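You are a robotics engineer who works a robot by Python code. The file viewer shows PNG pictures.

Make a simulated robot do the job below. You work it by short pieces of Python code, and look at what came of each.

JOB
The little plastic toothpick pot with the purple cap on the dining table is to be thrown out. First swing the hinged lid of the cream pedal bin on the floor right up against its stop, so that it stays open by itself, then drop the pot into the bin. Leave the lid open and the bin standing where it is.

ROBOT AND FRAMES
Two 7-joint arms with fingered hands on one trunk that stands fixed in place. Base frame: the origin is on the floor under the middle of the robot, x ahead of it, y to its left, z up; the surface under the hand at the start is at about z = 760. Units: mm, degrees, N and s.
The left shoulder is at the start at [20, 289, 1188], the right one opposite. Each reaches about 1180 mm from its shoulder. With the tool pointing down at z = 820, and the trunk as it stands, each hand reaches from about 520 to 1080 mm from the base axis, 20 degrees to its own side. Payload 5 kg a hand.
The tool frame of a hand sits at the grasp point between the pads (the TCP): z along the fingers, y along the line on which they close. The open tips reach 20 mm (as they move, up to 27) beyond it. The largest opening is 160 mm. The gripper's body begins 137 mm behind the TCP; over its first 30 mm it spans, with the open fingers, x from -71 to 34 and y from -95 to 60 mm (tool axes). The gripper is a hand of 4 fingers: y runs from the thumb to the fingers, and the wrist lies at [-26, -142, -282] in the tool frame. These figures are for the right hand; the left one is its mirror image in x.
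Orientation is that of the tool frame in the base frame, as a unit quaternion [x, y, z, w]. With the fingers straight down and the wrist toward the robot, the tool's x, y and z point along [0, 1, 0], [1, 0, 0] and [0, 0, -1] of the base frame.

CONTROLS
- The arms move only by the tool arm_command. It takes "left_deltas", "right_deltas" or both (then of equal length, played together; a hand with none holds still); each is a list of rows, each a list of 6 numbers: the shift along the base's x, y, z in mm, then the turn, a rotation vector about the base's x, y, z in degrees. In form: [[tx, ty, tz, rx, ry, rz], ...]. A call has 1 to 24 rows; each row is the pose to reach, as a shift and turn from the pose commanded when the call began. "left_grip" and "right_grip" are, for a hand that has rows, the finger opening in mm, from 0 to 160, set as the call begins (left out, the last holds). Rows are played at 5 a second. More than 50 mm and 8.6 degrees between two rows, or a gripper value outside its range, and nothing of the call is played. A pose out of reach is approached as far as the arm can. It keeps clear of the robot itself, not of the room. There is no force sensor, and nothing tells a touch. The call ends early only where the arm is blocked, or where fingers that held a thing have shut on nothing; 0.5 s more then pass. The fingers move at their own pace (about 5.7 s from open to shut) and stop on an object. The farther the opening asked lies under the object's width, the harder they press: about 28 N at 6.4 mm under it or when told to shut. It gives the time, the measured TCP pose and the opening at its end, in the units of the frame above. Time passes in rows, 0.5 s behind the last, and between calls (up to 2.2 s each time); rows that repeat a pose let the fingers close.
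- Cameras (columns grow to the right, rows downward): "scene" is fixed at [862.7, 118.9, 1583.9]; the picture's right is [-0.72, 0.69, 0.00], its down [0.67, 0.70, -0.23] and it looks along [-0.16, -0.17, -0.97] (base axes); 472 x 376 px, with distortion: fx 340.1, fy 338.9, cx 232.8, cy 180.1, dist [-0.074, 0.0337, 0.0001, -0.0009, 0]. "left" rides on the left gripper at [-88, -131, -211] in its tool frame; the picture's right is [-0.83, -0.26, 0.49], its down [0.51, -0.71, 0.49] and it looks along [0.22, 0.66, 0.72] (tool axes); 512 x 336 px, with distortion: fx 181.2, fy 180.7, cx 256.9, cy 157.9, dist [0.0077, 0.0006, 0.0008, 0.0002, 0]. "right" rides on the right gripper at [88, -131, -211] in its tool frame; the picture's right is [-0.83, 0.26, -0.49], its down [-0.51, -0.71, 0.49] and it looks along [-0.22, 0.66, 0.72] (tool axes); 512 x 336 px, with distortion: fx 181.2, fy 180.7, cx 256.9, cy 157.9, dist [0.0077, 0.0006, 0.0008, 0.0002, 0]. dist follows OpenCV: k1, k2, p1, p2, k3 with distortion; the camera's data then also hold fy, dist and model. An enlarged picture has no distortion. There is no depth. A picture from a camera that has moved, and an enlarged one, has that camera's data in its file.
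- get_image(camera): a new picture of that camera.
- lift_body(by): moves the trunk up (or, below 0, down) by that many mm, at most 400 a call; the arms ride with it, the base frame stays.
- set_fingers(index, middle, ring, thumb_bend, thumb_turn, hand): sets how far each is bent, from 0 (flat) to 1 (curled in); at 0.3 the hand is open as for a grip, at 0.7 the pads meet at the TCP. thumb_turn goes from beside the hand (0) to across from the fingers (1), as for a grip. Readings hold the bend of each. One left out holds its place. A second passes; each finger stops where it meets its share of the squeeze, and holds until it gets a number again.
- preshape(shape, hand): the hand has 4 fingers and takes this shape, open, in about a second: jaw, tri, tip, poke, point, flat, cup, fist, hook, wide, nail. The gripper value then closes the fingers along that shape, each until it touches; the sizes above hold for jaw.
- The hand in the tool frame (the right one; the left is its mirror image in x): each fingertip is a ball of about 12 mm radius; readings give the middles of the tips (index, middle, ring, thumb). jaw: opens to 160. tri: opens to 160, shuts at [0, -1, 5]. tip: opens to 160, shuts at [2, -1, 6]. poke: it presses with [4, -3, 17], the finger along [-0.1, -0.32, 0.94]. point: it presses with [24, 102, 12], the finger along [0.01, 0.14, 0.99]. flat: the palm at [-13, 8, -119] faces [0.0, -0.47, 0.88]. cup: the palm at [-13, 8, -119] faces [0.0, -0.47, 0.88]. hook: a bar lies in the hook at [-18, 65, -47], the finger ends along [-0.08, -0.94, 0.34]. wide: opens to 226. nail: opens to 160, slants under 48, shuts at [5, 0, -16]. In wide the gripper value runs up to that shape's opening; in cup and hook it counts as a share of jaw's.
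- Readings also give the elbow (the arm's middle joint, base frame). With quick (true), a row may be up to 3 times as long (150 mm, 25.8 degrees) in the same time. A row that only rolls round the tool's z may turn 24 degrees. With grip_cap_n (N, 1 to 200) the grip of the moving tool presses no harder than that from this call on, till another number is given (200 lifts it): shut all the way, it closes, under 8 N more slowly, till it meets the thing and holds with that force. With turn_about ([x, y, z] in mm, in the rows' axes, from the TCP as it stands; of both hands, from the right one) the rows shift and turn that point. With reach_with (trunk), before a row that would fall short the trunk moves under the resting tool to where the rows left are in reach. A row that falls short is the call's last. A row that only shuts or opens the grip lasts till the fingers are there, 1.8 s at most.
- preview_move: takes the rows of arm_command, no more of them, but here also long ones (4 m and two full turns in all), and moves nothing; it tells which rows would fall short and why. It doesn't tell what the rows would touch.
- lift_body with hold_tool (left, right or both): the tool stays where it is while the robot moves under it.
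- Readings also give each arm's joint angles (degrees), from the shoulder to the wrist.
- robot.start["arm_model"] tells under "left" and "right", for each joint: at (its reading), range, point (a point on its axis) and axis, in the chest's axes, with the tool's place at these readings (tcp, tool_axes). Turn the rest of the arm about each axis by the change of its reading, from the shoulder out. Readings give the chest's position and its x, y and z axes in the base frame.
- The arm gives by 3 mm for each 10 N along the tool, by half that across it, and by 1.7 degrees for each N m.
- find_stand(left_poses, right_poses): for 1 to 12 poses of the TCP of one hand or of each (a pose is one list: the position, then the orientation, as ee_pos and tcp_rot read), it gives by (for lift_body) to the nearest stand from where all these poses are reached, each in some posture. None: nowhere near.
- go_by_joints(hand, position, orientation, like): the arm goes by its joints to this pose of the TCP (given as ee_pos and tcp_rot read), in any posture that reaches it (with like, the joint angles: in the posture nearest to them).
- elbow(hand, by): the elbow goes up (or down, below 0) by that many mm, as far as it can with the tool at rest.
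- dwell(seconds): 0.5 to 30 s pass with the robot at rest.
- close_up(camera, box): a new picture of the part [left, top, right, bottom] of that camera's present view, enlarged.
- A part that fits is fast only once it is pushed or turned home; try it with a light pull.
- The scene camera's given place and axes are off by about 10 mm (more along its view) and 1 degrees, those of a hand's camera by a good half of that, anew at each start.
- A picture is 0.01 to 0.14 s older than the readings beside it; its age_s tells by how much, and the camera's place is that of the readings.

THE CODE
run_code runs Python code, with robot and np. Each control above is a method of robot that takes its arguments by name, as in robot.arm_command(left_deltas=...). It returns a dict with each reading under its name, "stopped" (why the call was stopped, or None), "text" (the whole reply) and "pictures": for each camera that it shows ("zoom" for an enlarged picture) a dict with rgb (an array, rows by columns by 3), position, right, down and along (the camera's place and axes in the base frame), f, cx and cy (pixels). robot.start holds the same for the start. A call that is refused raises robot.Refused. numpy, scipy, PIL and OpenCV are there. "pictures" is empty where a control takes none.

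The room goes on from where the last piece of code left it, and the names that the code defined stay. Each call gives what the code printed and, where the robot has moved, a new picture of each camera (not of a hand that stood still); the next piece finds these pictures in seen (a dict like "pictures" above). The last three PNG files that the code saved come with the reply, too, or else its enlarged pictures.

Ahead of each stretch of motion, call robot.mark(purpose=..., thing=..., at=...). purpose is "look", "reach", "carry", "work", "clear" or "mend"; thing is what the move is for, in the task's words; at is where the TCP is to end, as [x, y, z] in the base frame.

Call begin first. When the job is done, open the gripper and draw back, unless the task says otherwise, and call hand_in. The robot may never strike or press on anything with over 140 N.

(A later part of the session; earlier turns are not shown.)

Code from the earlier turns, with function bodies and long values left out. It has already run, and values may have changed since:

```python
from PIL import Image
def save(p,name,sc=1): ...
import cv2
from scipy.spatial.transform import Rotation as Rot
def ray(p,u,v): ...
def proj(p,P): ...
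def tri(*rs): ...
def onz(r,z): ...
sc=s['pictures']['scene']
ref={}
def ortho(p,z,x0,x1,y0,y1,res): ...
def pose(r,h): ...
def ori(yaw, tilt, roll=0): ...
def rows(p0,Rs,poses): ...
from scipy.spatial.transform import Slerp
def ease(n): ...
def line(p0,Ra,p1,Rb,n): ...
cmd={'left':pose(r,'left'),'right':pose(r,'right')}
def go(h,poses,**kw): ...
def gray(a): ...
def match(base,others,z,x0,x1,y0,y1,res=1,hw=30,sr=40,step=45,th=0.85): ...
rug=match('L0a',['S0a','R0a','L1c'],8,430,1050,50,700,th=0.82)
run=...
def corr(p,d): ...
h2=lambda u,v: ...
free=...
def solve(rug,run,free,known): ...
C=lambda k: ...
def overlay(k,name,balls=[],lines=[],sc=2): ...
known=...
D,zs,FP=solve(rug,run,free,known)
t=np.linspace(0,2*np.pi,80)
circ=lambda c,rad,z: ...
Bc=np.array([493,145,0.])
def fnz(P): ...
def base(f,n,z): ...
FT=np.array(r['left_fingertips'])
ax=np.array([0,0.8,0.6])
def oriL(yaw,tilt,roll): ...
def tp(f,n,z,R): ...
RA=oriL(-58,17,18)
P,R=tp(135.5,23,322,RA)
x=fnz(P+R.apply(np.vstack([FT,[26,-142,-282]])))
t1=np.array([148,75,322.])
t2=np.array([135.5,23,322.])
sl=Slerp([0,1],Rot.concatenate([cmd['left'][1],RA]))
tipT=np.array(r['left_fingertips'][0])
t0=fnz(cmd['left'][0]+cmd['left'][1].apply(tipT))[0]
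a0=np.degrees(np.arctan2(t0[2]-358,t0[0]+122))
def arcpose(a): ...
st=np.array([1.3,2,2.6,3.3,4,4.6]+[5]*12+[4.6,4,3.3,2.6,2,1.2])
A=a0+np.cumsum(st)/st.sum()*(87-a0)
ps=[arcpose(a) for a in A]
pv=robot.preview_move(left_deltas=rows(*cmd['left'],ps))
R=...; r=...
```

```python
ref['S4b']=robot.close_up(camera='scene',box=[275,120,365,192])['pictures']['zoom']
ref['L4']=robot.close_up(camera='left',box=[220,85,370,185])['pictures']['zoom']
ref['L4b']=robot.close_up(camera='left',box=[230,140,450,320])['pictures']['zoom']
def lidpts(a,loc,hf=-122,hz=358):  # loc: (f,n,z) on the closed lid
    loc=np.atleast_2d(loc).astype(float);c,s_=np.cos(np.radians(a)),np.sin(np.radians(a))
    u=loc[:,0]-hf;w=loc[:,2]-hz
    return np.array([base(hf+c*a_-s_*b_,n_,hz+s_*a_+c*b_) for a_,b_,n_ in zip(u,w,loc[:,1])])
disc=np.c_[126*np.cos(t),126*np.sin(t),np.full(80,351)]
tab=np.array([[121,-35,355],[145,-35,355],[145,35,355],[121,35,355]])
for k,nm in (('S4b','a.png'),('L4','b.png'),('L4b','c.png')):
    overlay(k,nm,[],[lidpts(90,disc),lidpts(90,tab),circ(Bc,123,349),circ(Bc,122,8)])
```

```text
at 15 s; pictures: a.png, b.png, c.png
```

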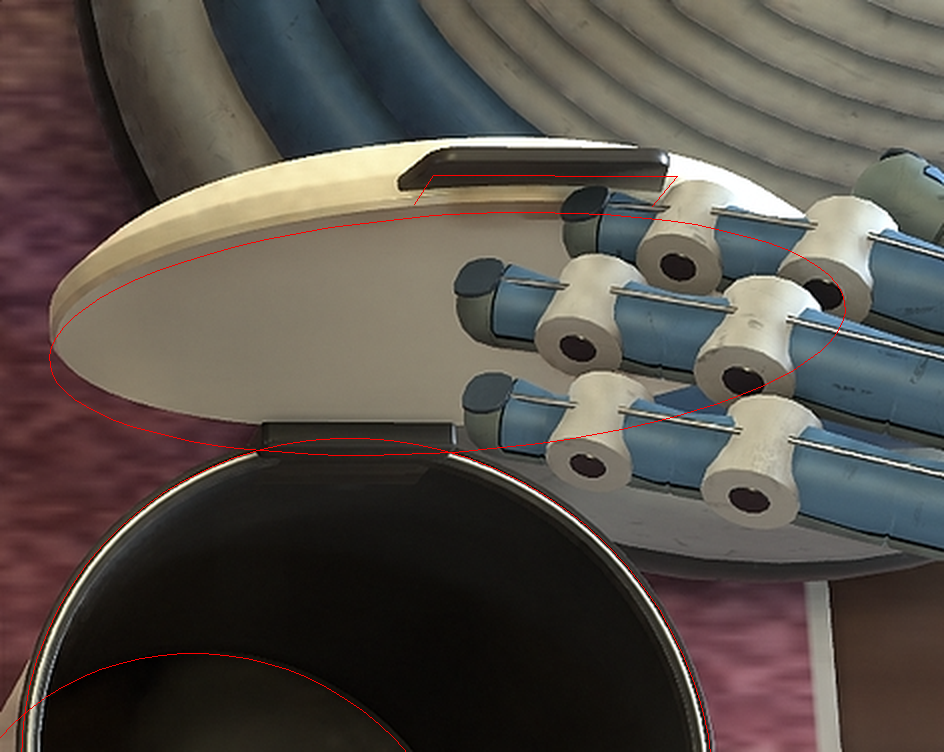

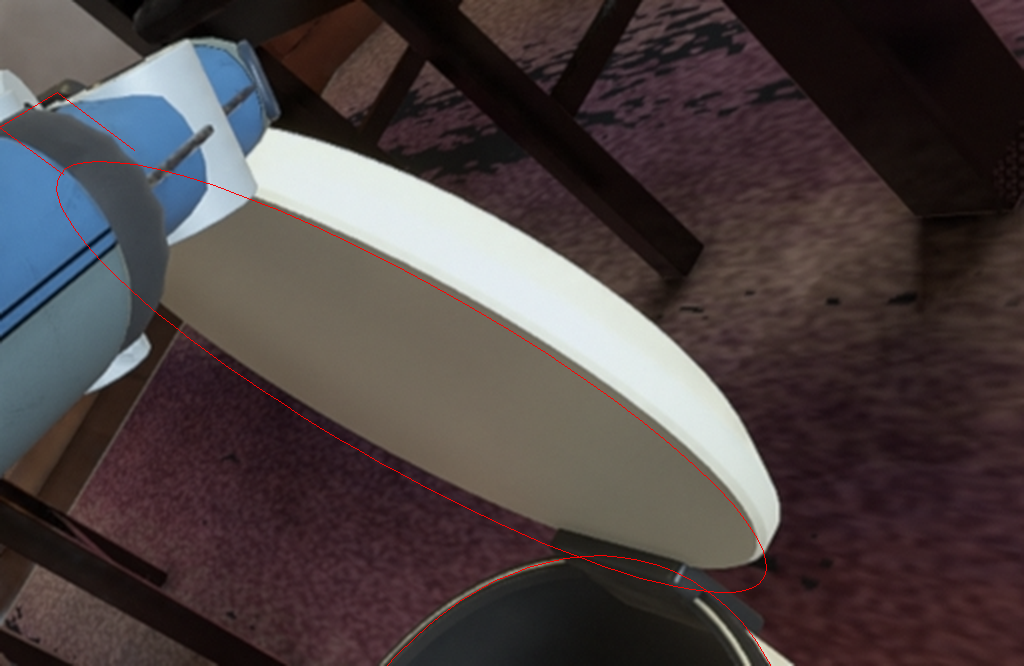

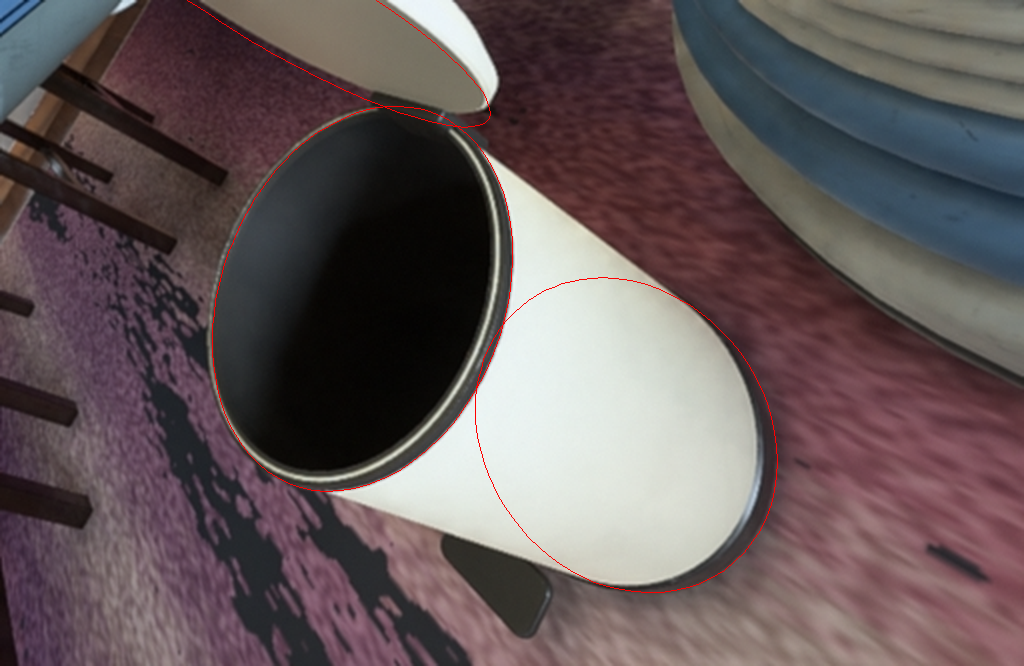

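```python
def shift(a,b,box):
    x0,y0,x1,y1=box;ga=gray(np.asarray(a['rgb']).astype(np.uint8));gb=gray(np.asarray(b['rgb']).astype(np.uint8))
    m=cv2.matchTemplate(gb,ga[y0:y1,x0:x1],cv2.TM_CCOEFF_NORMED);_,mx,_,l=cv2.minMaxLoc(m)
    return l[0]-x0,l[1]-y0,round(mx,2)
def push(a_from,a_to,n,tag):
    global r
    ps=[arcpose(a_from+(a_to-a_from)*u) for u in ease(n)]
    robot.mark(purpose='work',thing='hinged lid of the cream pedal bin',at=[float(x) for x in ps[-1][0]])
    r=go('left',ps)
    p,R=pose(r,'left');print(fnz(p+R.apply(r['left_fingertips'])))
    ref['S'+tag]=robot.close_up(camera='scene',box=[255,120,415,250])['pictures']['zoom']
    ref['S'+tag+'b']=robot.close_up(camera='scene',box=[265,95,385,191])['pictures']['zoom']
    ref['L'+tag]=robot.close_up(camera='left',box=[170,85,450,300])['pictures']['zoom']
    print('rim shift',shift(ref['S4'],ref['S'+tag],(130,280,220,312)),'pedal',shift(ref['S4'],ref['S'+tag],(88,322,160,365)))
    for k,nm in (('S'+tag+'b','a.png'),('L'+tag,'b.png')):
        overlay(k,nm,[],[lidpts(a_to+1,disc,-130,356),lidpts(a_to+1,tab,-130,356),circ(Bc,123,349),circ(Bc,122,8)])
push(87,95,5,'5')
```

```text
None 16.8 [387.5, 198.2, 533.2] aim [386.63 196.89 532.74] rot err [-0.52  0.47  1.  ]
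153.6 [0.01, 0.0, 0.0, 0.7, 0.0] [[-18.3, 151.9, -36.8], [18.7, 168.8, -31.2], [57.0, 156.1, -37.7], [-66.5, 90.1, -75.1]] [87.0, 35.0, 11.8, 116.2, -70.0, 47.7, -58.5] [386.2, 540.1, 1134.1] [-1.2, 10.5, 1190.0]
[[-136.29   12.88  603.22]
 [-113.6   -19.9   613.04]
 [ -75.29  -24.96  626.32]
 [-147.79   99.2   608.16]]
rim shift (3, -2, 1.0) pedal (7, -1, 0.96)
at 17 s; pictures: scene, left, a.png, b.png
```

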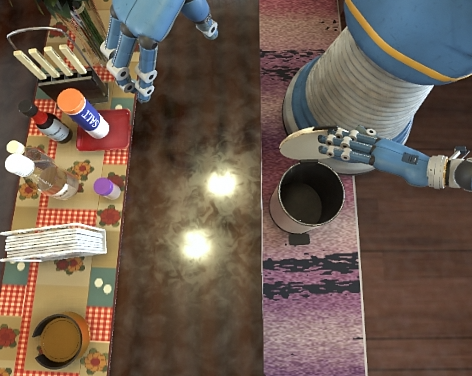

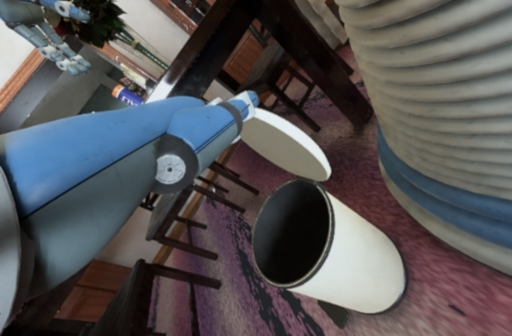

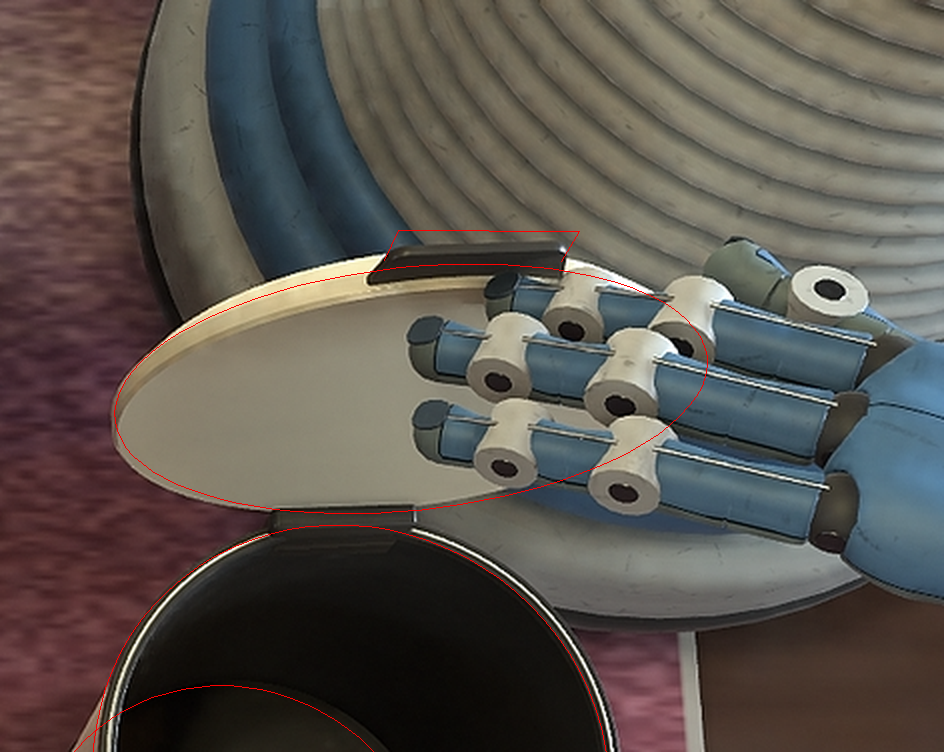

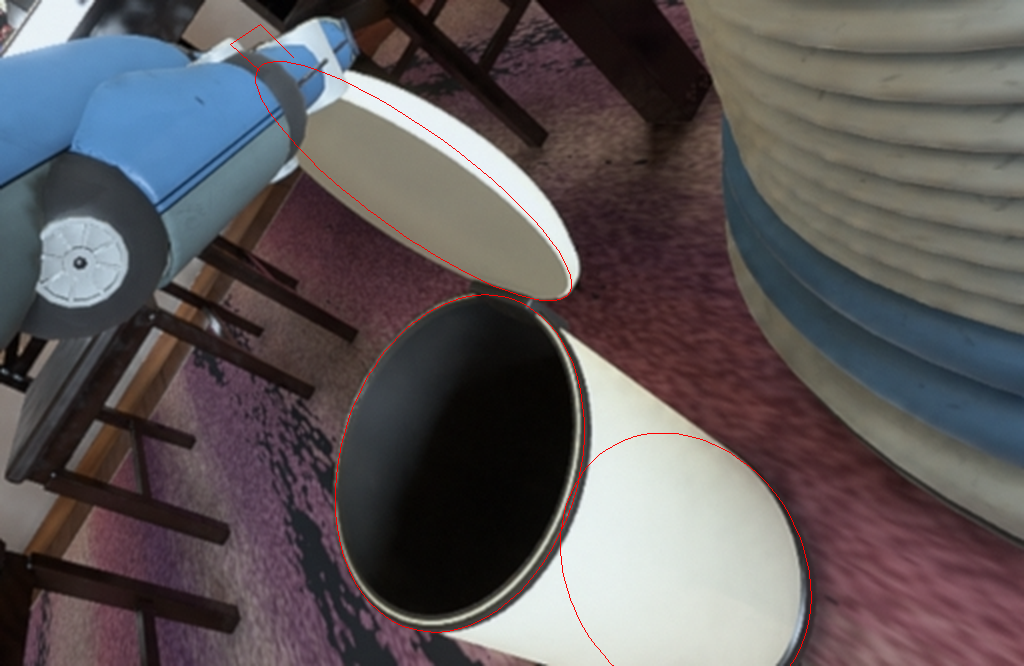

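```python
print('tab4',fnz([onz(ray(C('S4b'),*h2(*uv)),630) for uv in [(440,158),(665,158)]]))
print('tab5',fnz([onz(ray(C('S5b'),*h2(*uv)),630) for uv in [(397,254),(563,247)]]))
Rl=cmd['left'][1];t0=fnz(cmd['left'][0]+Rl.apply(tipT))[0]
t1=np.array([-105,14,606.]);t2=np.array([-70,30,608.])
ps=[tp(*((1-u)**2*t0+2*u*(1-u)*t1+u*u*t2),Rl) for u in [0.06,0.14,0.25,0.4,0.6,0.82,1]]
robot.mark(purpose='clear',thing='hinged lid of the cream pedal bin',at=[float(x) for x in ps[-1][0]])
r=go('left',ps)
tag='6'
ref['S'+tag]=robot.close_up(camera='scene',box=[255,120,415,250])['pictures']['zoom']
ref['S'+tag+'b']=robot.close_up(camera='scene',box=[265,95,385,191])['pictures']['zoom']
ref['L'+tag]=robot.close_up(camera='left',box=[170,45,450,280])['pictures']['zoom']
print('rim shift',shift(ref['S4'],ref['S'+tag],(130,280,220,312)),'pedal',shift(ref['S4'],ref['S'+tag],(88,322,160,365)))
for k,nm in (('S'+tag+'b','a.png'),('L'+tag,'b.png')):
    overlay(k,nm,[],[lidpts(92,disc,-130,356),lidpts(92,tab,-130,356),circ(Bc,123,349),circ(Bc,122,8)])
```

```text
tab4 [[-122.4   -34.17  630.  ]
 [-122.8    30.22  630.  ]]
tab5 [[-147.95  -36.17  630.  ]
 [-151.23   28.05  630.  ]]
None 18.9 [425.7, 259.7, 537.8] aim [427.05 260.38 536.44] rot err [-0.07  0.06  0.06]
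153.6 [0.0, 0.0, 0.0, 0.7, 0.0] [[-19.4, 152.7, -38.8], [18.7, 168.8, -31.2], [57.0, 156.1, -37.7], [-66.5, 90.1, -75.1]] [91.5, 38.0, 7.6, 110.6, -82.4, 45.4, -45.9] [376.1, 560.8, 1163.9] [-2.7, 9.9, 1190.4]
rim shift (3, -1, 0.99) pedal (7, -1, 0.95)
at 19 s; pictures: scene, left, a.png, b.png
```

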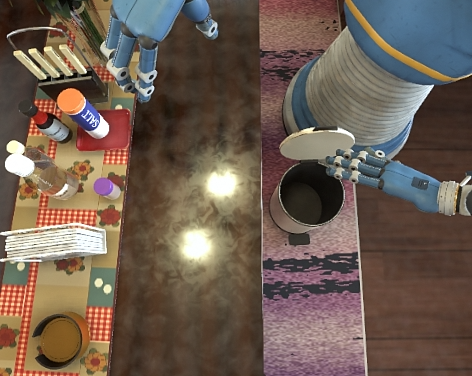

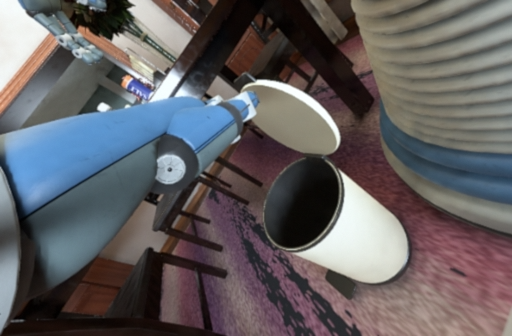

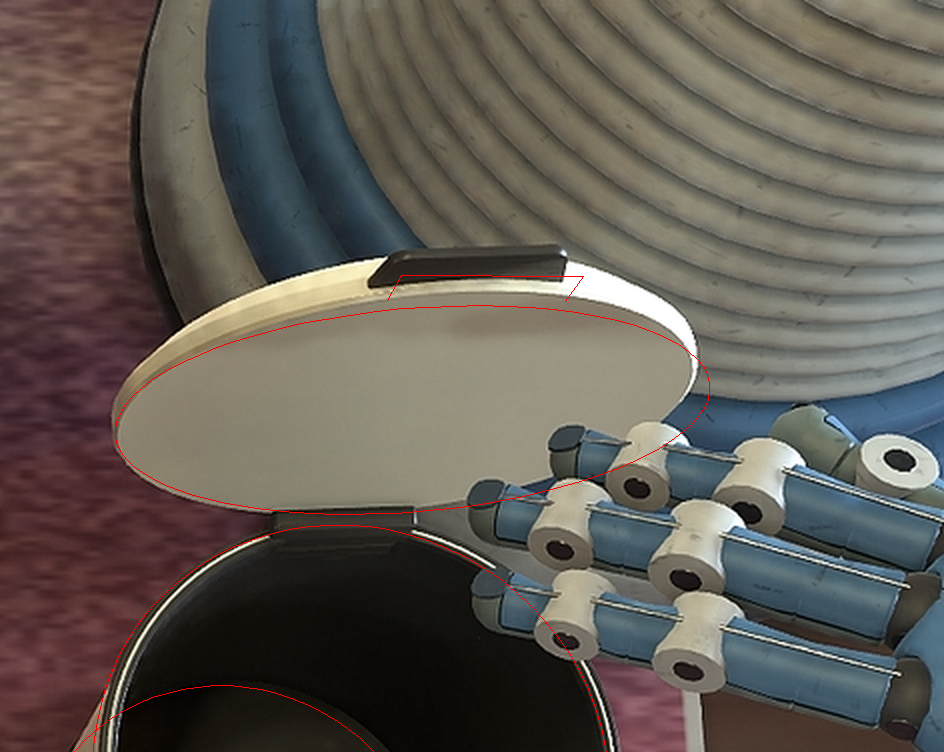

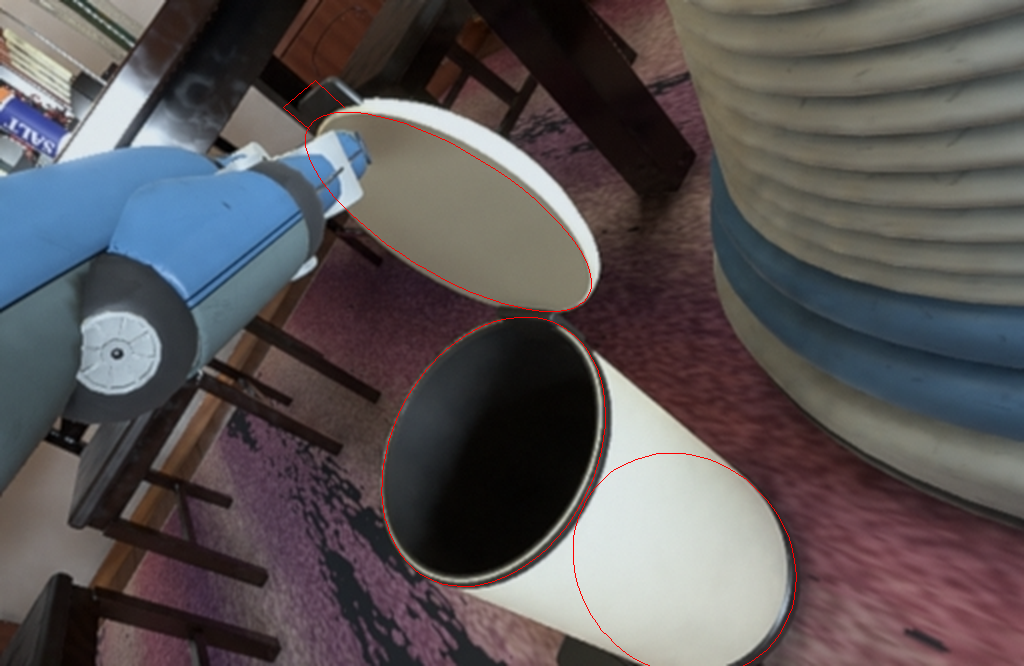

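```python
print('tab corner',fnz(tri(ray(C('S6b'),*h2(561,250)),ray(C('L6'),*h2(333,80)))[0]))
ref['S7']=robot.close_up(camera='scene',box=[0,130,160,270])['pictures']['zoom']
ref['R7']=robot.close_up(camera='right',box=[190,70,340,190])['pictures']['zoom']
pot=FP[2].copy()
print([np.linalg.norm(onz(ray(C('Sz2'),*uv),pot[2])-pot) for uv in [(159.5,170),(240,167),(200,128),(198,208)]])
bot=np.array([1042,-303,762.])
for k,nm in (('S7','a.png'),('R7','b.png')):
    overlay(k,nm,[],[circ(pot,20,833),circ(pot,19,762),circ(bot,33,762),circ(bot,33,880)])
```

```text
tab corner [[-151.57   28.95  621.81]]
[np.float64(19.07409026978712), np.float64(20.068105289649054), np.float64(20.09154820832461), np.float64(19.85294139169204)]
at 19 s; pictures: a.png, b.png
```

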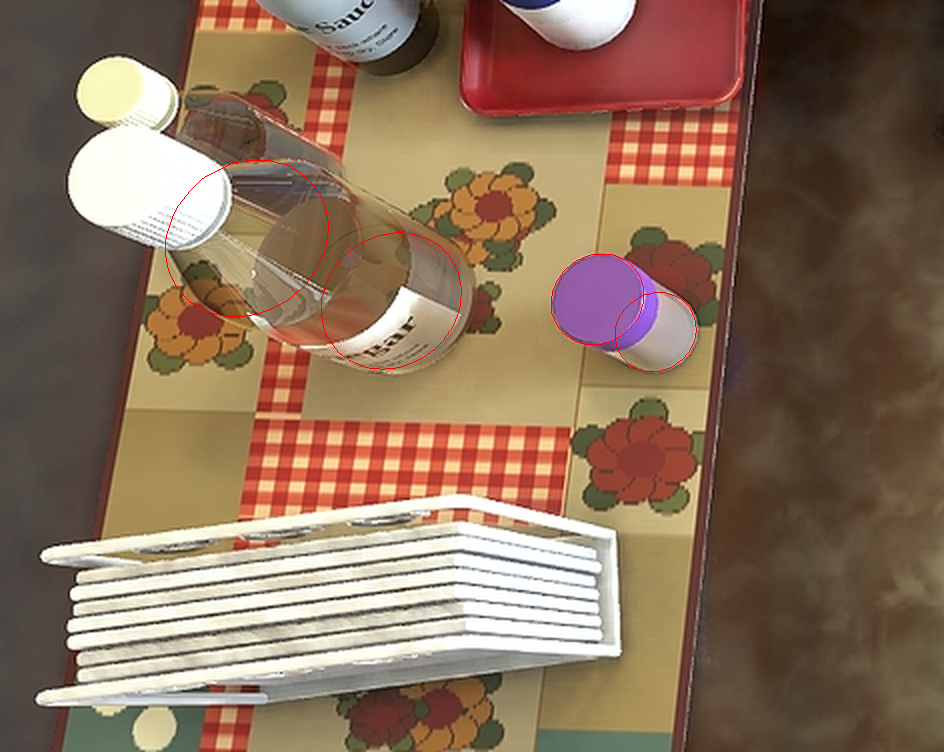

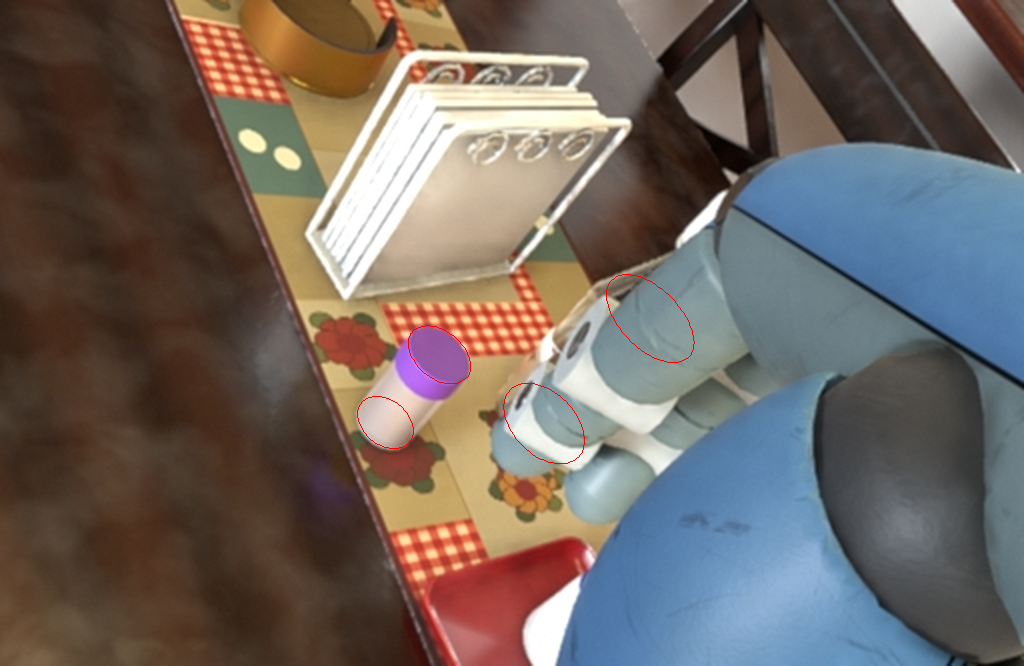

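```python
nk1=tri(ray(C('S7'),*h2(457,499)),ray(C('R7'),*h2(455,130)));nk2=tri(ray(C('S7'),*h2(43,556)),ray(C('R7'),*h2(627,123)));nk0=tri(ray(C('S7'),*h2(614,533)),ray(C('R7'),*h2(346,296)))
print(nk0,nk1,nk2)
salt=onz(ray(C('S7'),*h2(585,0)),768);print('salt',salt)
bot=np.array([1039,-300,850.])
G=np.array([962,-204,806.])
for yaw in (0,10,15,20):
    Ry=ori(yaw,0).inv()
    print(yaw,[Ry.apply(P-G).round()[:2].tolist() for P in (nk1[0],nk1[0]+0.25*(nk2[0]-nk1[0]),bot,salt)])
RG=ori(13,10);GP=G-RG.apply([-3,0,0])
cmd['right']=pose(r,'right')
RD=ori(20,-12)
for nm,Rd in [('a',ori(20,-12)),('b',ori(0,-15)),('c',ori(-10,-20))]:
    Pd=base(15,3,450);print(nm,fnz(Pd+Rd.apply([[88,-131,-211],[-26,-142,-282],[-71,-95,-167],[34,-95,-167],[-80,-83,-206],[0,-80,-80],[-80,70,-80]])).round().tolist())
print(robot.preview_move(right_deltas=rows(*cmd['right'],[(GP+[-25,-6,80],RG),(GP,RG),(GP+[-20,0,70],RG),(np.array([700,0,880.]),RG),(base(25,3,820),RD),(base(15,3,600),RD),(base(15,3,450),RD)]))['text'])
```

```text
(array([1034.9 , -143.15,  765.92]), array([0.16, 0.16])) (array([1038.12, -145.47,  909.57]), array([1.05, 1.05])) (array([1162.  , -236.75,  911.45]), array([0.46, 0.46]))
salt [ 880.57 -353.66  768.  ]
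0 [[59.0, 76.0], [36.0, 107.0], [-96.0, 77.0], [-150.0, -81.0]]
10 [[44.0, 85.0], [17.0, 112.0], [-108.0, 59.0], [-133.0, -106.0]]
15 [[37.0, 89.0], [7.0, 113.0], [-113.0, 50.0], [-123.0, -117.0]]
20 [[29.0, 92.0], [-3.0, 113.0], [-117.0, 40.0], [-113.0, -128.0]]
a [[-24.0, 119.0, 684.0], [-69.0, 14.0, 755.0], [-68.0, -36.0, 633.0], [-23.0, 59.0, 633.0], [-54.0, -53.0, 669.0], [-41.0, 29.0, 545.0], [58.0, -106.0, 514.0]]
b [[27.0, 116.0, 688.0], [-49.0, 30.0, 759.0], [-70.0, -13.0, 636.0], [5.0, 61.0, 636.0], [-61.0, -34.0, 670.0], [-25.0, 43.0, 548.0], [20.0, -116.0, 509.0]]
c [[58.0, 95.0, 693.0], [-27.0, 19.0, 764.0], [-62.0, -11.0, 639.0], [25.0, 49.0, 639.0], [-55.0, -36.0, 672.0], [-12.0, 42.0, 553.0], [2.0, -119.0, 501.0]]
every row is in reach
right fingertips at the last pose, as now bent (base frame): [[582.0, 197.0, 425.0], [593.0, 169.0, 424.0], [605.0, 142.0, 430.0], [417.0, 125.0, 465.0]]
at 19 s; pictures: scene
```

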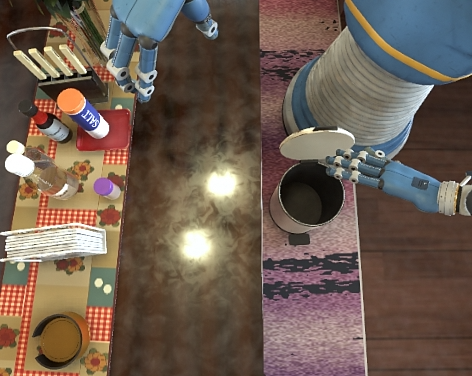

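```python
PL=np.array([470,560,700.]);psl=line(*cmd['left'],PL,ori(-35,10),11)
pv=robot.preview_move(left_deltas=rows(*cmd['left'],psl));print(pv['text'])
assert 'every row is in reach' in pv['text']
robot.mark(purpose='clear',thing='hinged lid of the cream pedal bin',at=PL.tolist())
r=go('left',psl)
RG=ori(15,10);GP=G-RG.apply([-3,0,0]);PRE=GP+np.array([-18,-4,68])
cmd['right']=pose(r,'right')
robot.mark(purpose='reach',thing='toothpick pot with the purple cap',at=[float(x) for x in GP])
r=go('right',line(*cmd['right'],PRE,RG,16),right_grip=74)
ref['S8']=robot.close_up(camera='scene',box=[0,120,160,270])['pictures']['zoom']
ref['R8']=robot.close_up(camera='right',box=[170,100,370,260])['pictures']['zoom']
p,R=pose(r,'right');tips=[(p+R.apply(t_),12) for t_ in r['right_fingertips']]
for k,nm in (('S8','a.png'),('R8','b.png')):
    overlay(k,nm,tips,[circ(pot,20,833),circ(pot,19,762),[nk0[0],nk1[0],nk2[0]]])
```

```text
every row is in reach
left fingertips at the last pose, as now bent (base frame): [[575.0, 461.0, 765.0], [612.0, 483.0, 760.0], [622.0, 523.0, 765.0], [493.0, 463.0, 790.0]]
None 21.6 [469.5, 560.8, 699.8] aim [470. 560. 700.] rot err [-0.08 -0.01 -0.02]
153.6 [0.0, 0.0, 0.0, 0.7, 0.0] [[-19.4, 152.7, -38.8], [18.7, 168.8, -31.2], [57.0, 156.1, -37.7], [-66.5, 90.1, -75.1]] [129.8, 44.4, -29.7, 109.9, -93.4, 46.1, 9.6] [275.7, 611.3, 1363.1] [-2.6, 11.7, 1190.9]
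None 26.1 [945.8, -206.3, 873.4] aim [ 943.22 -205.1   874.  ] rot err [-0.09 -0.08  0.17]
74.1 [0.52, 0.52, 0.51, 0.52, 1.0] [[9.9, 49.0, 6.7], [-19.0, 49.1, 5.8], [-48.4, 50.2, -0.5], [-0.2, -51.6, 5.3]] [115.7, 10.1, 15.9, 67.4, -5.2, -5.2, -19.6] [434.4, -356.7, 1348.8] [-1.1, 11.1, 1191.1]
at 26 s; pictures: scene, right, left, a.png, b.png
```

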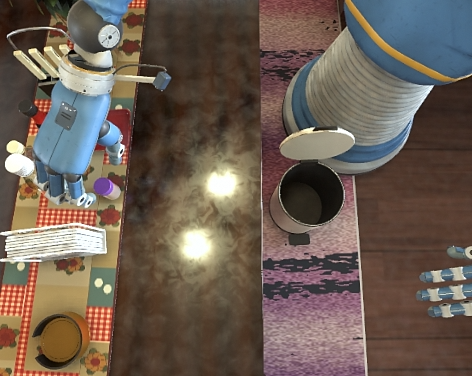

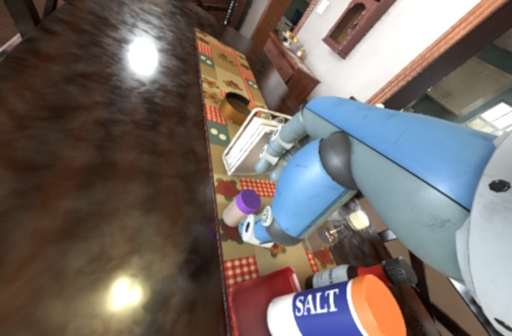

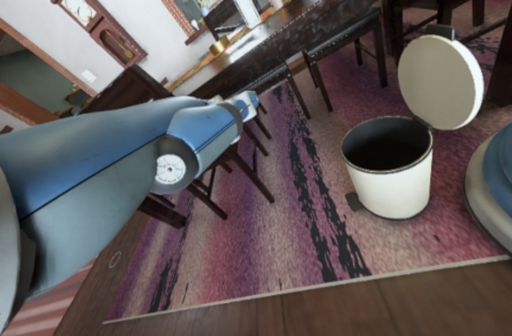

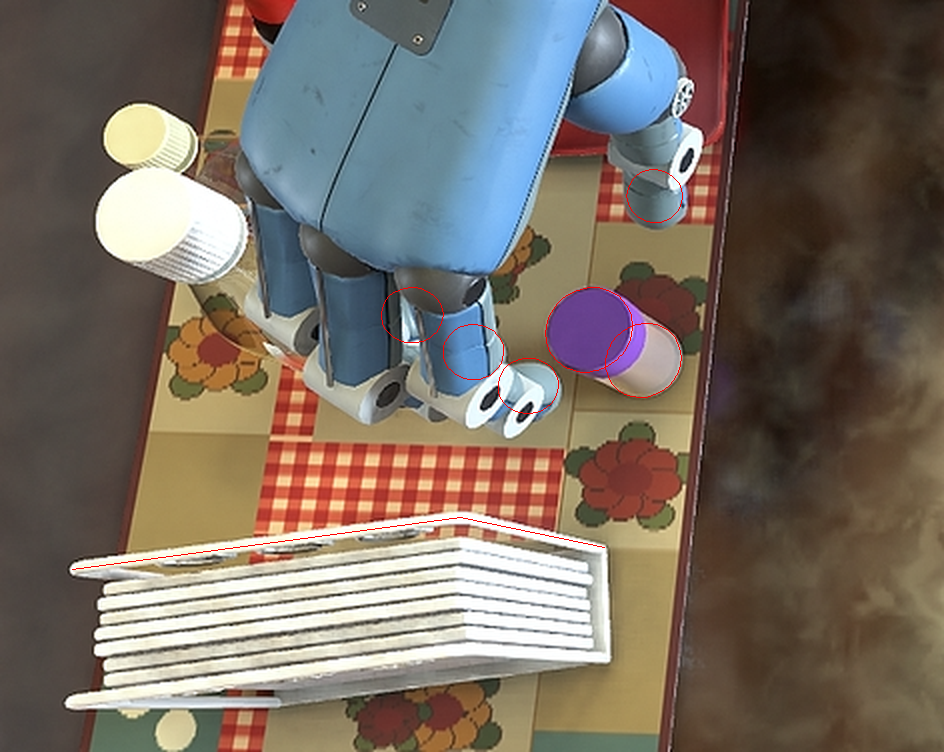

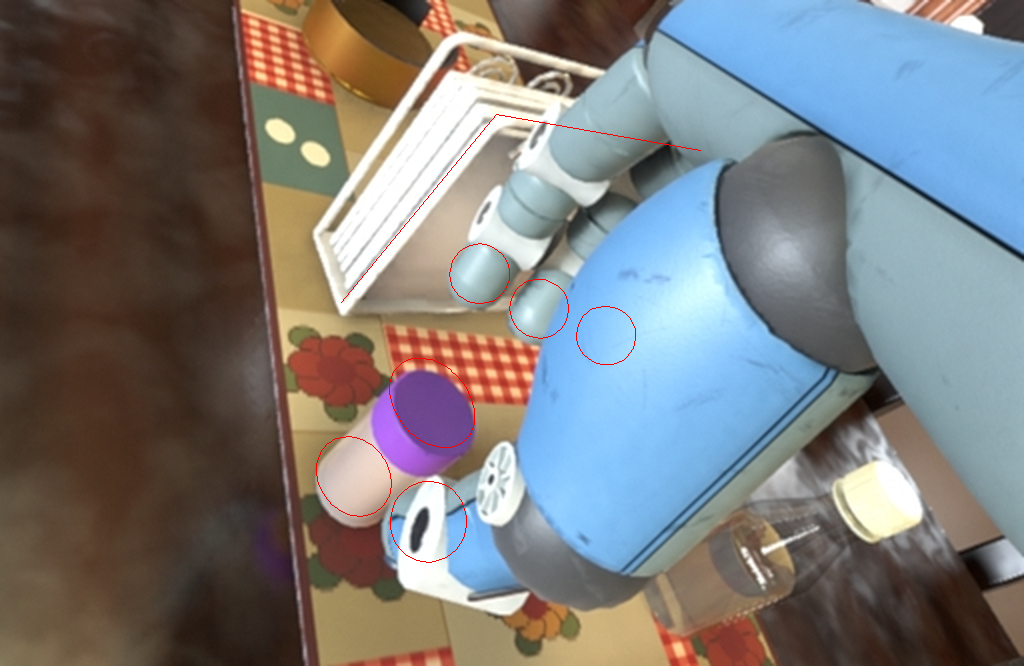

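```python
free2=free[:2]+[(FP[2],free[2][1]+[('R8',h2(433,411))]),(nk0[0],[('S7',h2(614,533)),('R7',h2(346,296)),('R8',h2(344,311))]),(nk1[0],[('S7',h2(457,499)),('R7',h2(455,130)),('R8',h2(500,125))])]
known2=known+[(tips[0][0],[('R8',h2(479,278)),('S8',h2(531,388))]),(tips[3][0],[('R8',h2(422,532)),('S8',h2(655,199))])]
run2=run[::2]+match('S8',['R8'],762,850,1250,-380,20,res=0.8,hw=22,sr=30,step=25,th=0.85)
D,zs,FP2=solve(rug[::2],run2,free2,known2);print(D,zs,FP2[:5])
for (P,ob),Q in zip(free2+known2,FP2):
    print([(k,round(float(np.linalg.norm(np.cross(Q-ray(C(k),*uv)[0],ray(C(k),*uv)[1]))),1)) for k,uv in ob])
for z in (940,960,980): print('vinegar cap',onz(ray(C('S8'),*h2(145,215)),z))
```

```text
med 0.2100663094407873 3.563340705564676
[[ 3.16  5.2   6.92  0.02 -0.14  0.69]
 [-0.5   1.25 -1.37  0.42  0.35  0.23]
 [-0.92  3.99 -7.13  0.13 -0.37 -0.47]] [ 10.34 758.86] [[ 617.92  223.44  358.32]
 [ 571.75  269.48  359.61]
 [ 962.2  -205.27  831.33]
 [1036.19 -146.37  762.81]
 [1039.53 -149.26  906.61]]
[('Sz3', 1.0), ('L0b', 1.3), ('R0b', 0.6), ('L1b', 0.5)]
[('Sz3', 1.9), ('L0b', 0.2), ('R0b', 0.8), ('L1b', 0.2)]
[('Sz2', 0.1), ('Rzr2', 0.3), ('R8', 0.1)]
[('S7', 1.0), ('R7', 1.3), ('R8', 0.8)]
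[('S7', 0.3), ('R7', 2.8), ('R8', 0.4)]
[('S1', 2.4), ('L1f', 0.1)]
[('L1t', 0.2)]
[('Rzr2', 1.2)]
[('Rzr2', 1.0)]
[('R8', 0.3), ('S8', 0.1)]
[('R8', 1.2), ('S8', 1.0)]
vinegar cap [1045.97 -320.13  940.  ]
vinegar cap [1040.21 -306.18  960.  ]
vinegar cap [1034.45 -292.22  980.  ]
at 26 s; pictures: none, as the robot has not moved
```

```python
pot=FP2[2].copy();G=np.array([pot[0],pot[1],804.]);GP=G-RG.apply([-3.5,-0.5,0])
cmd['right']=(np.array(r['right_ee_pos']),RG);a=cmd['right'][0];m=GP+np.array([-2,0,42])
ps=[((1-u)**2*a+2*u*(1-u)*m+u*u*GP,RG) for u in ease(7)]
robot.mark(purpose='reach',thing='toothpick pot with the purple cap',at=[float(x) for x in GP])
r=go('right',ps)
if r['stopped'] is None:
    r=go('right',[(GP,RG)],right_grip=0,grip_cap_n=12)
print(r['text'])
ref['S9']=robot.close_up(camera='scene',box=[0,120,160,270])['pictures']['zoom']
ref['R9']=robot.close_up(camera='right',box=[190,130,340,250])['pictures']['zoom']
p,R=pose(r,'right');tips=[(p+R.apply(t_),12) for t_ in r['right_fingertips']]
for k,nm in (('S9','a.png'),('R9','b.png')):
    overlay(k,nm,tips,[circ(pot,20,831),circ(pot,19,760)])
```

```text
None 28.0 [961.2, -201.9, 803.7] aim [ 961.77 -201.76  804.09] rot err [-0.02  0.01  0.18]
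74.1 [0.52, 0.52, 0.51, 0.52, 1.0] [[9.9, 49.0, 6.7], [-19.0, 49.1, 5.8], [-48.4, 50.2, -0.5], [-0.2, -51.6, 5.3]] [107.2, 9.5, 18.0, 60.3, -6.0, -4.1, -20.7] [453.0, -354.1, 1285.3] [-0.9, 11.1, 1191.1]
None 30.6 [961.1, -201.6, 803.3] aim [ 961.77 -201.76  804.09] rot err [-0.11  0.08  0.17]
28.7 [0.63, 0.62, 0.65, 0.63, 1.0] [[11.2, 26.7, 6.9], [-19.8, 27.5, 6.8], [-47.9, 22.6, 0.8], [-0.2, -27.5, 5.0]] [107.1, 9.4, 18.0, 60.3, -6.0, -4.0, -20.7] [453.0, -354.1, 1285.3] [-1.0, 11.2, 1191.1]
time: 30.6
left_ee_pos: [469.7, 560.8, 699.7]
left_tcp_rot: [0.884, 0.459, 0.042, 0.075]
left_finger_gap: 153.6
left_shape: flat
left_bend: [0.0, 0.0, 0.0, 0.7, 0.0]
left_fingertips: [[-19.4, 152.7, -38.8], [18.7, 168.8, -31.2], [57.0, 156.1, -37.7], [-66.5, 90.1, -75.1]]
left_joint angles: [130.0, 44.4, -29.9, 110.0, -93.2, 46.1, 9.2]
left_elbow: [272.1, 614.2, 1364.1]
right_ee_pos: [961.1, -201.6, 803.3]
right_tcp_rot: [0.605, 0.791, 0.068, 0.053]
right_finger_gap: 28.7
right_shape: jaw
right_bend: [0.63, 0.62, 0.65, 0.63, 1.0]
right_fingertips: [[11.2, 26.7, 6.9], [-19.8, 27.5, 6.8], [-47.9, 22.6, 0.8], [-0.2, -27.5, 5.0]]
right_joint angles: [107.1, 9.4, 18.0, 60.3, -6.0, -4.0, -20.7]
right_elbow: [453.0, -354.1, 1285.3]
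right joints allow a turn about the tool's z of: [30.0, -40.0]
trunk travel left (down, up): [-189.0, 501.0]
chest position: [-1.0, 11.2, 1191.1]
chest axes: [[1.0, 0.0, 0.0009], [0.0, 1.0, -0.0095], [-0.0009, 0.0095, 1.0]]
at 31 s; pictures: scene, right, a.png, b.png
```

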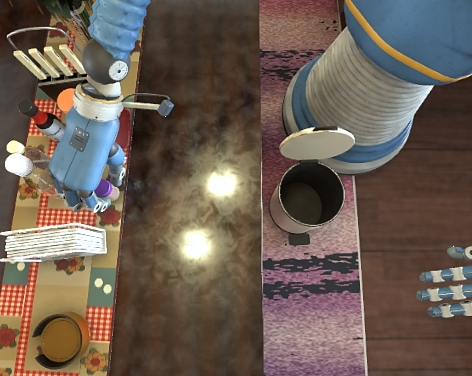

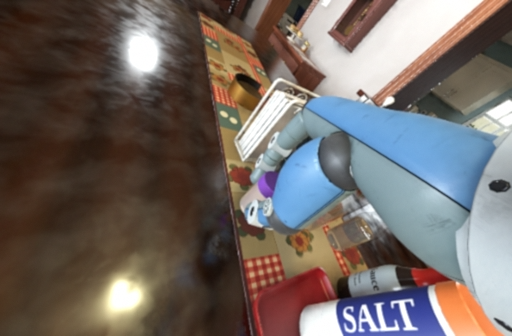

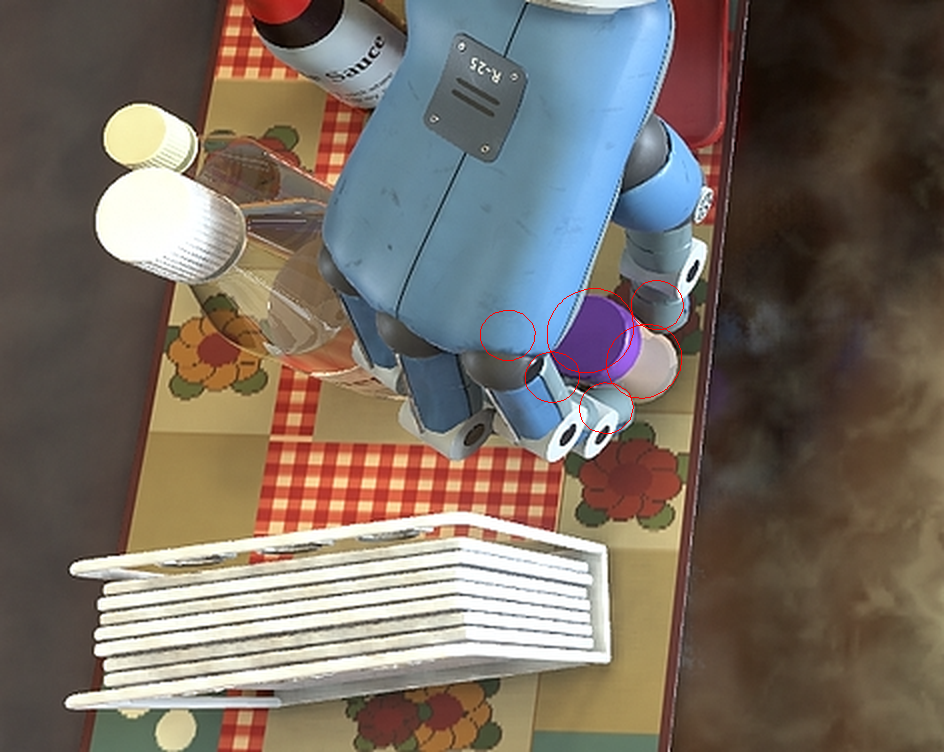

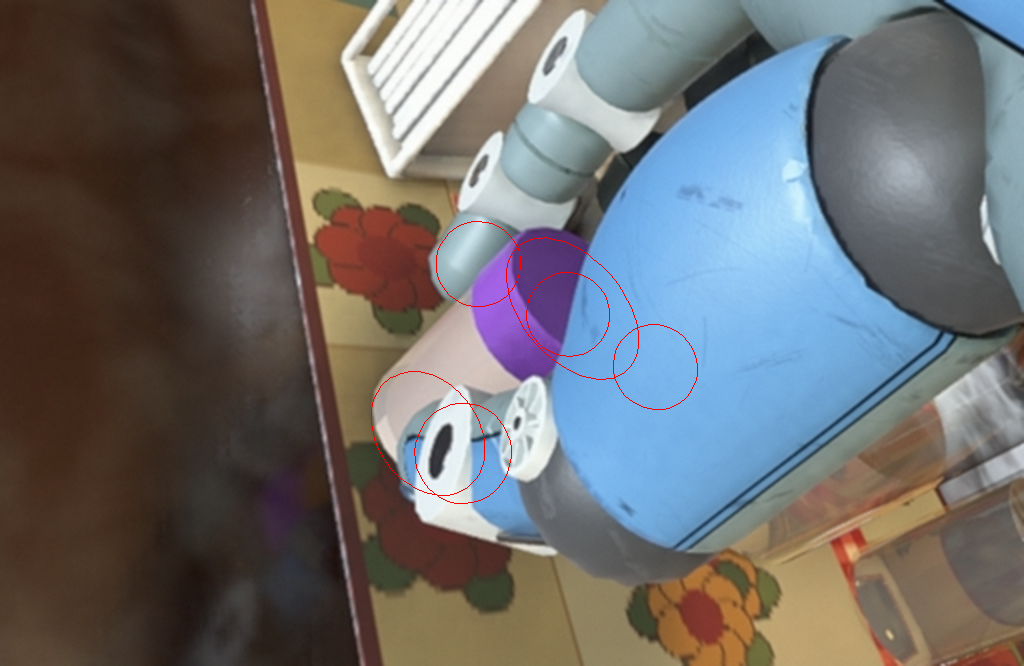

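```python
from scipy.interpolate import BSpline
RD=ori(24,-10);PD=base(14,6,425)
cp=np.array([GP,GP+[-8,0,60],GP+[-90,45,105],base(110,-170,905),base(45,10,860),base(20,8,640),PD])
k=3;kn=np.r_[[0]*k,np.linspace(0,1,len(cp)-k+1),[1]*k];cur=BSpline(kn,cp,k)(np.linspace(0,1,600))
L=np.r_[0,np.cumsum(np.linalg.norm(np.diff(cur,axis=0),axis=1))]
st=np.array([.2,.42,.65,.85]+[1]*17+[.8,.52,.22]);U=np.cumsum(st)/st.sum();print(L[-1],L[-1]/st.sum())
sl=Slerp([0,1],Rot.concatenate([RG,RD]))
ps=[(np.array([np.interp(u*L[-1],L,cur[:,i]) for i in range(3)]),sl(float(np.clip((u-0.15)/0.65,0,1)))) for u in U]
print(fnz([p_[0] for p_ in ps]).round().tolist())
pv=robot.preview_move(right_deltas=rows(*cmd['right'],ps));print(pv['text'])
if 'every row is in reach' in pv['text'] and L[-1]/st.sum()<49.9:
    robot.mark(purpose='carry',thing='toothpick pot with the purple cap',at=[float(x) for x in PD])
    r=go('right',ps)
    ref['L10']=robot.close_up(camera='left',box=[270,0,512,230])['pictures']['zoom']
    ref['R10']=robot.close_up(camera='right',box=[100,100,380,336])['pictures']['zoom']
    save(ref['L10'],'a.png',2);save(ref['R10'],'b.png',2)
```

```text
1032.793423093184 49.9900011177727
[[83.0, -576.0, 814.0], [80.0, -570.0, 834.0], [75.0, -552.0, 860.0], [70.0, -516.0, 882.0], [68.0, -468.0, 895.0], [71.0, -418.0, 901.0], [76.0, -369.0, 904.0], [81.0, -319.0, 905.0], [86.0, -269.0, 904.0], [89.0, -219.0, 901.0], [89.0, -170.0, 896.0], [83.0, -121.0, 887.0], [72.0, -75.0, 870.0], [58.0, -38.0, 840.0], [46.0, -15.0, 798.0], [37.0, -3.0, 751.0], [30.0, 3.0, 701.0], [25.0, 6.0, 652.0], [22.0, 7.0, 602.0], [19.0, 7.0, 552.0], [17.0, 7.0, 502.0], [15.0, 6.0, 462.0], [14.0, 6.0, 436.0], [14.0, 6.0, 425.0]]
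every row is in reach
right fingertips at the last pose, as now bent (base frame): [[517.0, 179.0, 413.0], [530.0, 151.0, 414.0], [537.0, 124.0, 420.0], [472.0, 147.0, 425.0]]
at 31 s; pictures: scene
```

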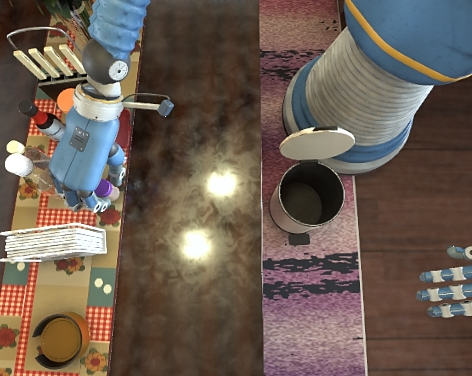

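```python
st=np.array([.22,.46,.7,.92]+[1]*17+[.85,.56,.24]);U=np.cumsum(st)/st.sum();print(L[-1]/st.sum())
ps=[(np.array([np.interp(u*L[-1],L,cur[:,i]) for i in range(3)]),sl(float(np.clip((u-0.15)/0.65,0,1)))) for u in U]
robot.mark(purpose='carry',thing='toothpick pot with the purple cap',at=[float(x) for x in PD])
r=go('right',ps)
ref['L10']=robot.close_up(camera='left',box=[270,0,512,230])['pictures']['zoom']
ref['R10']=robot.close_up(camera='right',box=[100,100,380,336])['pictures']['zoom']
save(ref['L10'],'a.png',2);save(ref['R10'],'b.png',2)
```

```text
49.29801542210901
None 37.0 [495.8, 158.8, 423.5] aim [498.6  159.16 425.  ] rot err [0.02 0.21 0.17]
27.5 [0.63, 0.63, 0.66, 0.63, 1.0] [[10.3, 26.2, 7.5], [-19.1, 27.2, 6.5], [-47.9, 22.6, 0.8], [-0.2, -27.5, 5.0]] [74.0, -12.2, 37.9, 75.0, 40.7, 39.3, -72.6] [426.2, -173.6, 1041.8] [-2.4, 13.2, 1191.2]
at 37 s; pictures: scene, right, a.png, b.png
```

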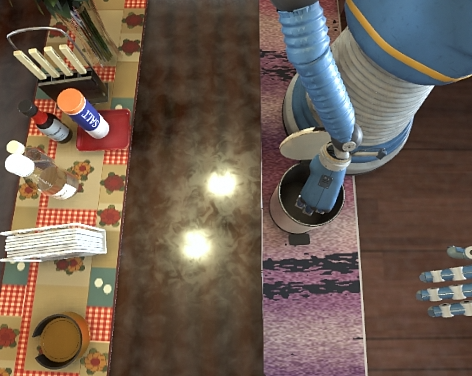

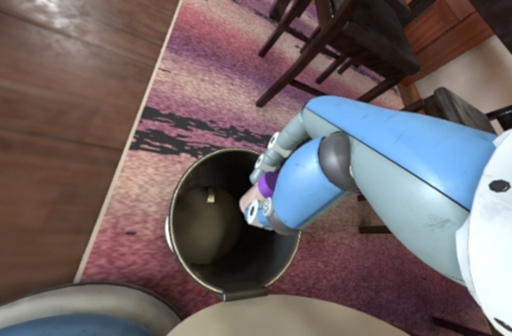

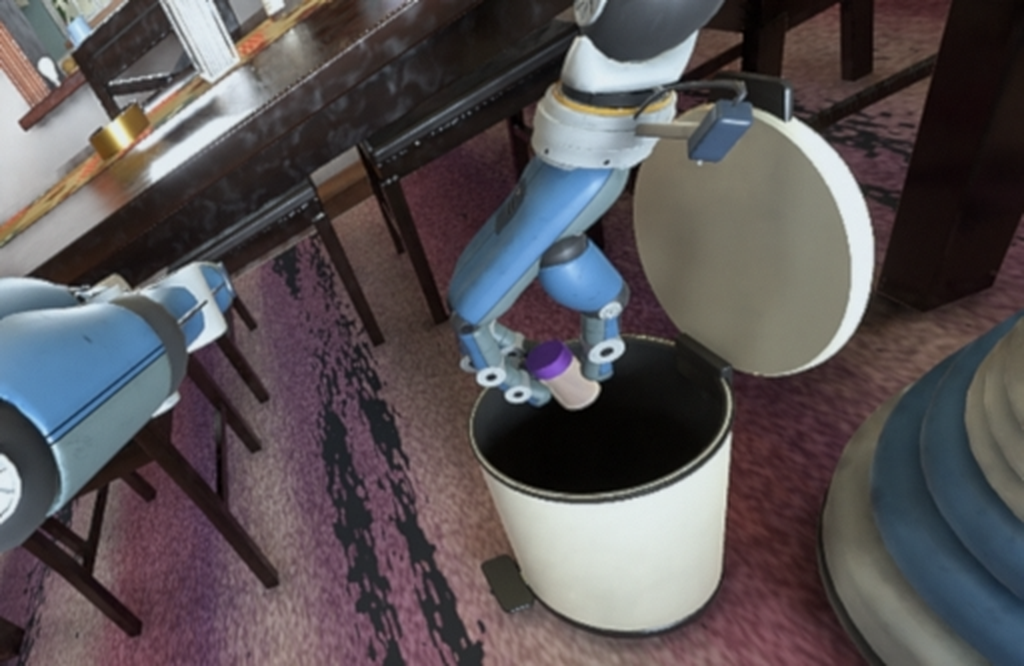

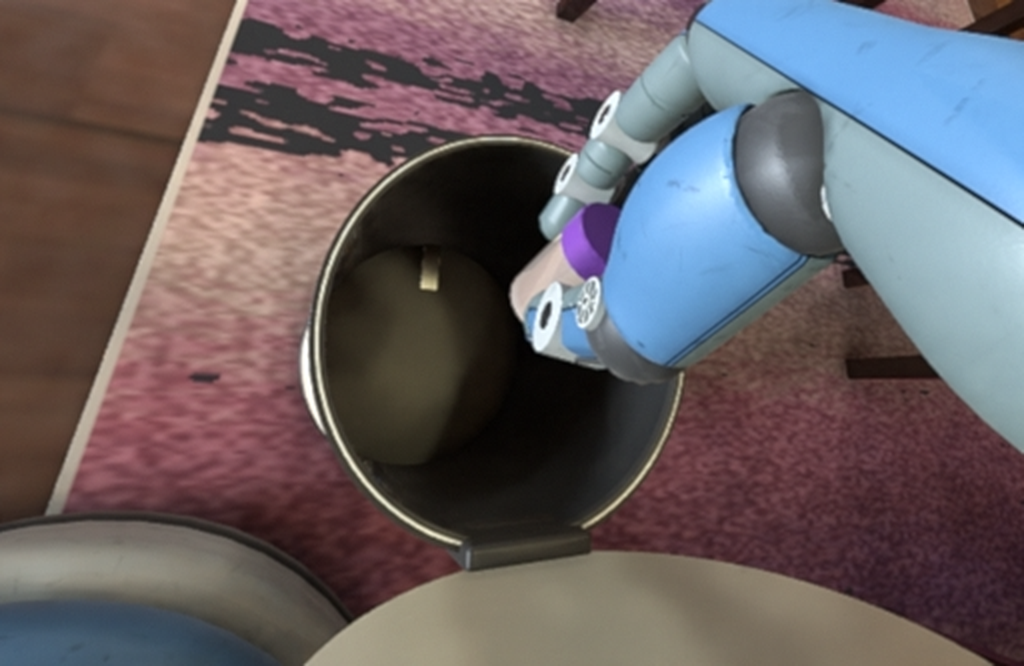

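```python
PU=base(130,20,860)
robot.mark(purpose='clear',thing='toothpick pot with the purple cap',at=[float(x) for x in PU])
r=go('right',[cmd['right']],right_grip=72)
ref['R11']=robot.close_up(camera='right',box=[150,140,320,310])['pictures']['zoom'];save(ref['R11'],'a.png',2)
if r['right_finger_gap']>55:
    r=go('right',line(*cmd['right'],PU,ori(24,0),12))
    ref['S12']=robot.close_up(camera='scene',box=[255,120,415,250])['pictures']['zoom'];save(ref['S12'],'b.png',2)
    ref['S12b']=robot.close_up(camera='scene',box=[265,95,385,191])['pictures']['zoom']
    print('tab shift',shift(ref['S6b'],ref['S12b'],(175,118,295,155)),'pedal shift',shift(ref['S6'],ref['S12'],(95,322,165,365)))
    now=robot.get_image(camera='scene')['pictures']['scene']
    Image.fromarray(np.hstack([sc['rgb'],now['rgb']]).astype(np.uint8)).resize((1416,564),Image.LANCZOS).save('c.png')
```

```text
None 38.9 [496.2, 158.8, 423.5] aim [498.6  159.16 425.  ] rot err [0.12 0.15 0.17]
69.5 [0.52, 0.52, 0.52, 0.53, 1.0] [[10.9, 48.2, 6.9], [-19.5, 48.1, 6.3], [-48.9, 48.3, 1.1], [-0.1, -49.2, 5.1]] [74.0, -12.1, 37.9, 75.0, 40.3, 39.3, -72.3] [427.5, -174.4, 1041.4] [-2.4, 13.3, 1191.1]
None 42.1 [571.1, 251.8, 860.3] aim [570.32 251.38 860.  ] rot err [-0.07  0.32 -0.17]
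69.6 [0.52, 0.52, 0.52, 0.53, 1.0] [[10.9, 48.2, 6.9], [-19.5, 48.1, 6.3], [-47.8, 48.8, 1.0], [-0.1, -49.2, 5.1]] [114.3, -7.9, 60.4, 96.5, 68.9, 50.2, -85.0] [425.6, -198.9, 1354.1] [-3.1, 13.7, 1189.9]
tab shift (0, 0, 0.99) pedal shift (0, 0, 1.0)
at 42 s; pictures: scene, right, a.png, b.png, c.png
```

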